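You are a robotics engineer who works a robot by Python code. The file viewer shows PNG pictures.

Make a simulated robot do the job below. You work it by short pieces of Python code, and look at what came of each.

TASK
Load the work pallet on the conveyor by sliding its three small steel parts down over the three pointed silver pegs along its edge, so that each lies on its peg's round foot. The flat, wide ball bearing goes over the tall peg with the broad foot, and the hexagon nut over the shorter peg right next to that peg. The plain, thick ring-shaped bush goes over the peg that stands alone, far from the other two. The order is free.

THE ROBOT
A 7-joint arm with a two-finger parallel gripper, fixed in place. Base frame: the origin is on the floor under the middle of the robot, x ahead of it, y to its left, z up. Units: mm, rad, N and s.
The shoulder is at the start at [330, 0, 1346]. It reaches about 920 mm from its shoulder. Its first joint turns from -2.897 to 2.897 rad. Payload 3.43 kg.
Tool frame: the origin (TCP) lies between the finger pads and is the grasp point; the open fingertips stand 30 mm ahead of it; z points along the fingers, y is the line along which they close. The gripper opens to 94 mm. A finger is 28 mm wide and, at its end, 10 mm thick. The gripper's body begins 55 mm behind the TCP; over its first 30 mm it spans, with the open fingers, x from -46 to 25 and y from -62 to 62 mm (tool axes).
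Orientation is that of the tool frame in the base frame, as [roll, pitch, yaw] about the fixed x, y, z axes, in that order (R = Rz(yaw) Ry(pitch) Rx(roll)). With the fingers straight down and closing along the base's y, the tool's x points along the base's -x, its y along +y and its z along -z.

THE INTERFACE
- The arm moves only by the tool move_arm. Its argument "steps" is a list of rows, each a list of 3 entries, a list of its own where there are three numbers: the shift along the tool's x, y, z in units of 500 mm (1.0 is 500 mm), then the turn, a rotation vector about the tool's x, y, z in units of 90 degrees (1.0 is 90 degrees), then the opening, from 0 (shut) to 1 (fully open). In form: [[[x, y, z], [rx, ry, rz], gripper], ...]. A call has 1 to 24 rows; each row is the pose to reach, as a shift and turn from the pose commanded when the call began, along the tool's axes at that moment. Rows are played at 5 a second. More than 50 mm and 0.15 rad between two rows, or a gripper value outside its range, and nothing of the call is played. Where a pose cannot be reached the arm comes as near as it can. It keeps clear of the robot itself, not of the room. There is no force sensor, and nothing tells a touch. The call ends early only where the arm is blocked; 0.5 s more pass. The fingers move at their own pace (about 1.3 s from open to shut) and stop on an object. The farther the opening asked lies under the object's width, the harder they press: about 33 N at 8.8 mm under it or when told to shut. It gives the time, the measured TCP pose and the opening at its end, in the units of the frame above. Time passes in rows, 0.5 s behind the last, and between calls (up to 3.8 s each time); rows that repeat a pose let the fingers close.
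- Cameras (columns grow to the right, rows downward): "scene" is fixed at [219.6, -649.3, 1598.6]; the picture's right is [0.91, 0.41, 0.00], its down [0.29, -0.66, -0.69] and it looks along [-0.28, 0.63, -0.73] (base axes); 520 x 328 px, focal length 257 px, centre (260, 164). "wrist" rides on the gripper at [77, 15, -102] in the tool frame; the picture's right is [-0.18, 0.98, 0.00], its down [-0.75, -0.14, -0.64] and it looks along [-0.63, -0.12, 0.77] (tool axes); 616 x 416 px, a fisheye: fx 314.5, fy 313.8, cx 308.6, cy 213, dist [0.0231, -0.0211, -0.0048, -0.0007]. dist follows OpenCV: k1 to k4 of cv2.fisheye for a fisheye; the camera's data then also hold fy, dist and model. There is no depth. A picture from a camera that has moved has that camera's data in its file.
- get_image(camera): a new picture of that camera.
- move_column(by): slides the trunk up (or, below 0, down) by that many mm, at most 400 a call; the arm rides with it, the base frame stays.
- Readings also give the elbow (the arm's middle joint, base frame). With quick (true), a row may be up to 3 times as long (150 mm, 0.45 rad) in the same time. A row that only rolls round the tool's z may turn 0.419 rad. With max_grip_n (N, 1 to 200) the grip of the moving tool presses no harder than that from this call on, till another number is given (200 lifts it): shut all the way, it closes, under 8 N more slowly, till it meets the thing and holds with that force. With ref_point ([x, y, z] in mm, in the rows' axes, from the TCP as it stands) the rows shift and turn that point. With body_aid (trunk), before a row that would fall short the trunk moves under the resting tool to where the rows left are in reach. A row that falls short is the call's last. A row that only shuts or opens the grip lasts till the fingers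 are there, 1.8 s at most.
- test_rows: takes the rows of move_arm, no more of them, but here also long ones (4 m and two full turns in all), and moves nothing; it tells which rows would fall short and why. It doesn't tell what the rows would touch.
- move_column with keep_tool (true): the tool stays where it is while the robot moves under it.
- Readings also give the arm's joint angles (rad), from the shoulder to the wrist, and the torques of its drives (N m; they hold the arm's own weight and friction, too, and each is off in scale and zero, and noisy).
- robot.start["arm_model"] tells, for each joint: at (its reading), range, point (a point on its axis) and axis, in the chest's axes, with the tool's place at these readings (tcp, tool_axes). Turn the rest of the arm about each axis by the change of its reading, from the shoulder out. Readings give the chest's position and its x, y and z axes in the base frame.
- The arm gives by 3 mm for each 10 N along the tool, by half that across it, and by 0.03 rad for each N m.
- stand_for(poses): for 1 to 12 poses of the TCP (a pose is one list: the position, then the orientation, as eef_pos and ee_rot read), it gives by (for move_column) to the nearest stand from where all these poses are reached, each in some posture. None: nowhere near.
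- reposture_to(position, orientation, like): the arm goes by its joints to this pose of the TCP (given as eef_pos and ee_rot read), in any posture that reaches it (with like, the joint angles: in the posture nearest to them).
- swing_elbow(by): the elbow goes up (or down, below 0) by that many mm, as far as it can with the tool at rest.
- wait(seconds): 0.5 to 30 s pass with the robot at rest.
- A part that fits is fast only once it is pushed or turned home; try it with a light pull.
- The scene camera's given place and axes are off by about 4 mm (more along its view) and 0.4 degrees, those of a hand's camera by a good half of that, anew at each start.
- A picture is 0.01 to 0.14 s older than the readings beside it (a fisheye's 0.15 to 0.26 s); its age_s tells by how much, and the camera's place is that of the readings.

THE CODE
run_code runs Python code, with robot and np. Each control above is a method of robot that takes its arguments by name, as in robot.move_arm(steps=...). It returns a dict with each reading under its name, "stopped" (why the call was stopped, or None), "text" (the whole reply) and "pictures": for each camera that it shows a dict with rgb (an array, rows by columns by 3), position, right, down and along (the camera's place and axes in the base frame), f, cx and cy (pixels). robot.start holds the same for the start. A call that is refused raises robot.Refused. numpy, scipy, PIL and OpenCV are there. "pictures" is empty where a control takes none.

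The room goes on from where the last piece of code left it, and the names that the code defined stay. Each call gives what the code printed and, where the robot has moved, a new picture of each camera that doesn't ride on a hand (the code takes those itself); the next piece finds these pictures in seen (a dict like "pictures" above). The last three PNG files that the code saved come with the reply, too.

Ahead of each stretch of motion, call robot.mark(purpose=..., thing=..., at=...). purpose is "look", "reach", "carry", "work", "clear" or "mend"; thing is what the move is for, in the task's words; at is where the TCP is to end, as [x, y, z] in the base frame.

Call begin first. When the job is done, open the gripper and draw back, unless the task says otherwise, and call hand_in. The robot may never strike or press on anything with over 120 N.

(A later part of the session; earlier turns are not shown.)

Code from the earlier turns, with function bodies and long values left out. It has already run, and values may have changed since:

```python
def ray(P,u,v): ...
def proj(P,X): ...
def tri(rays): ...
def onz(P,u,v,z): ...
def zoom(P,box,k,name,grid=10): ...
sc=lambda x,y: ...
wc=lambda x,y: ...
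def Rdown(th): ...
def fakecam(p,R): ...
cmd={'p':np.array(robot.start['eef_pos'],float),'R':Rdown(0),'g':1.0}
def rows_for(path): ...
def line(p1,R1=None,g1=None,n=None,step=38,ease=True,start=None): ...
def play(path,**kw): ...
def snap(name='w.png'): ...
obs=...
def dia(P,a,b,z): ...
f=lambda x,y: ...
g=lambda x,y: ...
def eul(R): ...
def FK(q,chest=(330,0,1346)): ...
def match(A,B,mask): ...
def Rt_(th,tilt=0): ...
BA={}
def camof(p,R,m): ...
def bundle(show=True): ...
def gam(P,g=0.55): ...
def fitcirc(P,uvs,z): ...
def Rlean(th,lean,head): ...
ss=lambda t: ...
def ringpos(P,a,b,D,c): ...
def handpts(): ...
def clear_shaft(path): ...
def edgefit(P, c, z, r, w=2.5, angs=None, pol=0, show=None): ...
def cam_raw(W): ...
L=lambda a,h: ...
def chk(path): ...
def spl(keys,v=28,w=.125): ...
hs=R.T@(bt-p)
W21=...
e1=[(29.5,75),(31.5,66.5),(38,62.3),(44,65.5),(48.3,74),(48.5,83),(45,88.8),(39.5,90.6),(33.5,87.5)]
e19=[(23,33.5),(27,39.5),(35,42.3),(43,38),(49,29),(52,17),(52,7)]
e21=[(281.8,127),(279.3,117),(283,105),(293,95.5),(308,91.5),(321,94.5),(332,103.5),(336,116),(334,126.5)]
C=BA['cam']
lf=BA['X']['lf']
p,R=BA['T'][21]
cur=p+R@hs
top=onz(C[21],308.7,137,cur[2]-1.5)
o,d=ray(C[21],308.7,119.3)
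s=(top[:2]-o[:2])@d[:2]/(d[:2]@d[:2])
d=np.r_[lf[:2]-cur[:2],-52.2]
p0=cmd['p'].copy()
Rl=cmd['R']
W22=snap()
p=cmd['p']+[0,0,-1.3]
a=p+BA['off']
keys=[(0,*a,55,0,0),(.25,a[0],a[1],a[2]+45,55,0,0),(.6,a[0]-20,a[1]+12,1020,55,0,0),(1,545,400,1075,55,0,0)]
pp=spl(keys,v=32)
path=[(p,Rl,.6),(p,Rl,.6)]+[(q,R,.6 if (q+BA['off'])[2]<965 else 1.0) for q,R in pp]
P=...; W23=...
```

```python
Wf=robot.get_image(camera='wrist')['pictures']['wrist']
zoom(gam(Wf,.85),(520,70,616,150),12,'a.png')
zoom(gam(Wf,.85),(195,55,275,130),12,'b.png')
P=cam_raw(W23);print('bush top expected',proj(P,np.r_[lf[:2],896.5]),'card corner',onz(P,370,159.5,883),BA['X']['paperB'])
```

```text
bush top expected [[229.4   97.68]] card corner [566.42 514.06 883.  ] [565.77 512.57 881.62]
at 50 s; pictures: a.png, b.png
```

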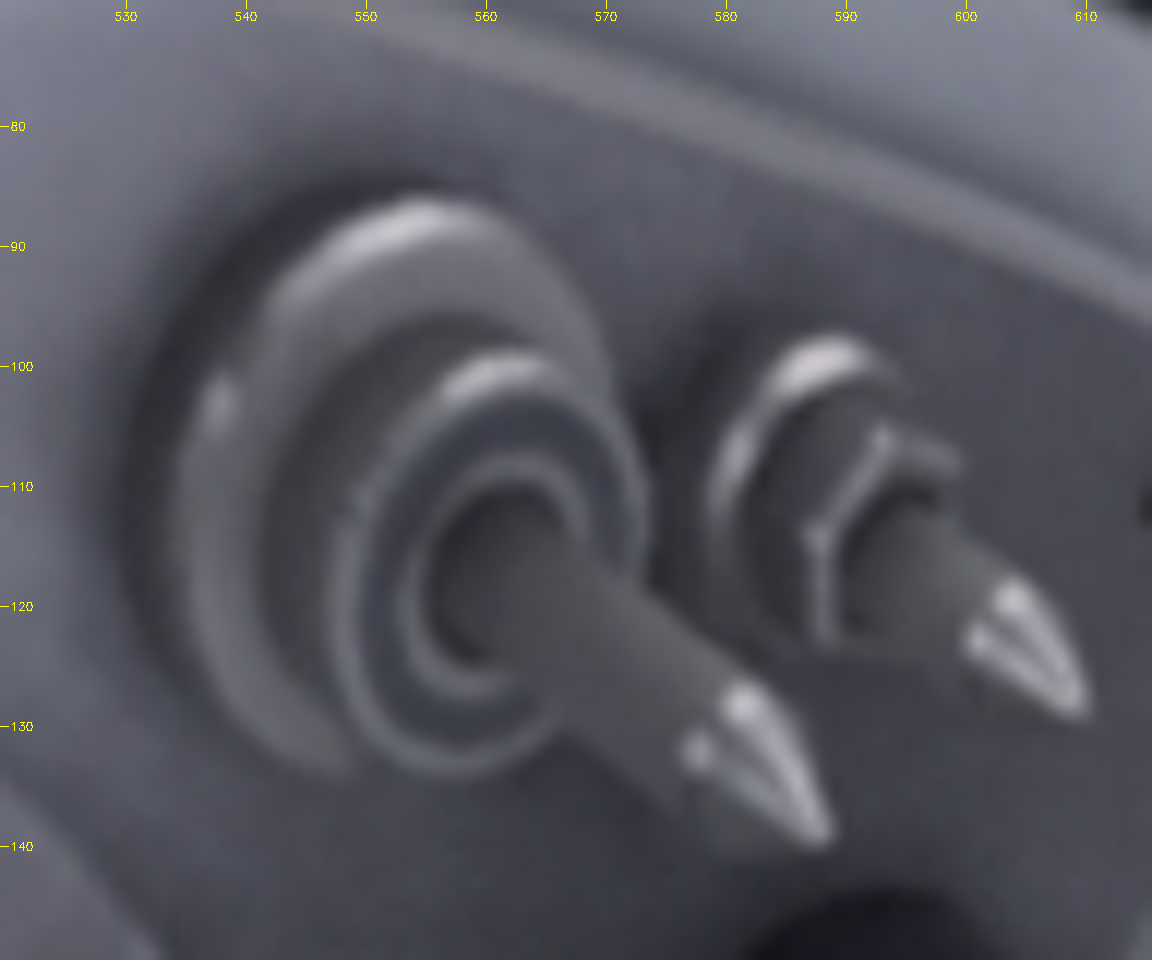

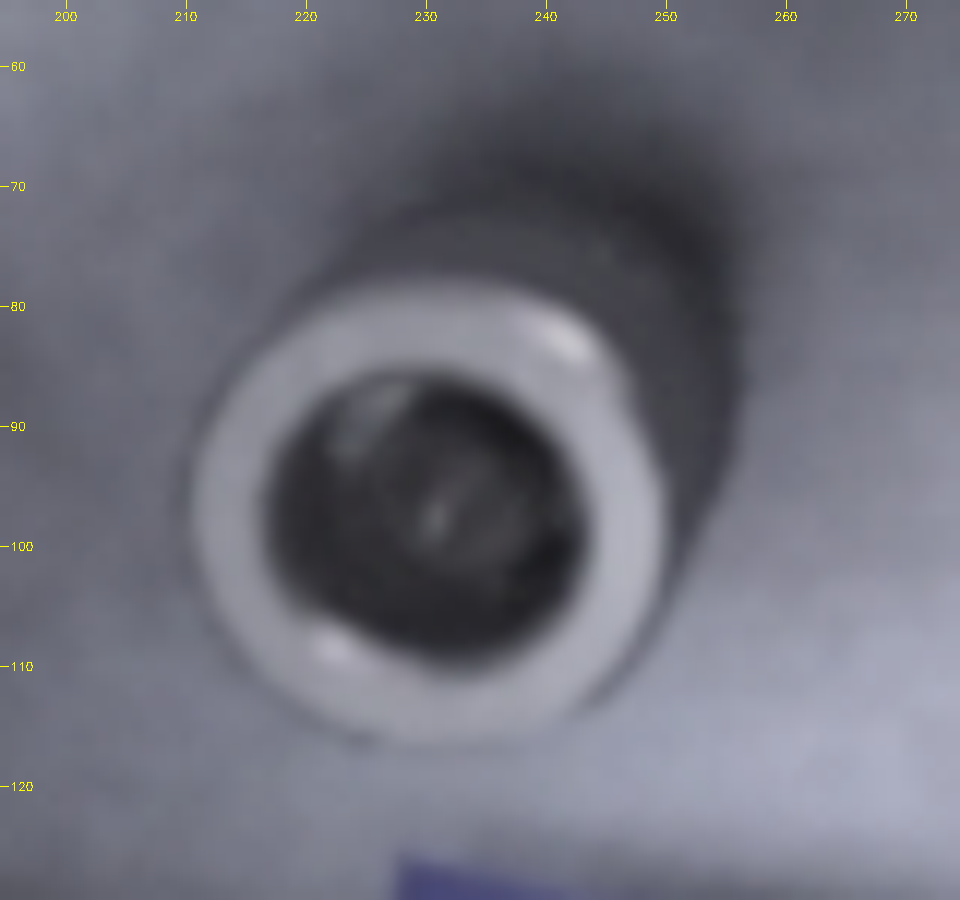

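Request:
hand_in()

```text
Handed in.
```

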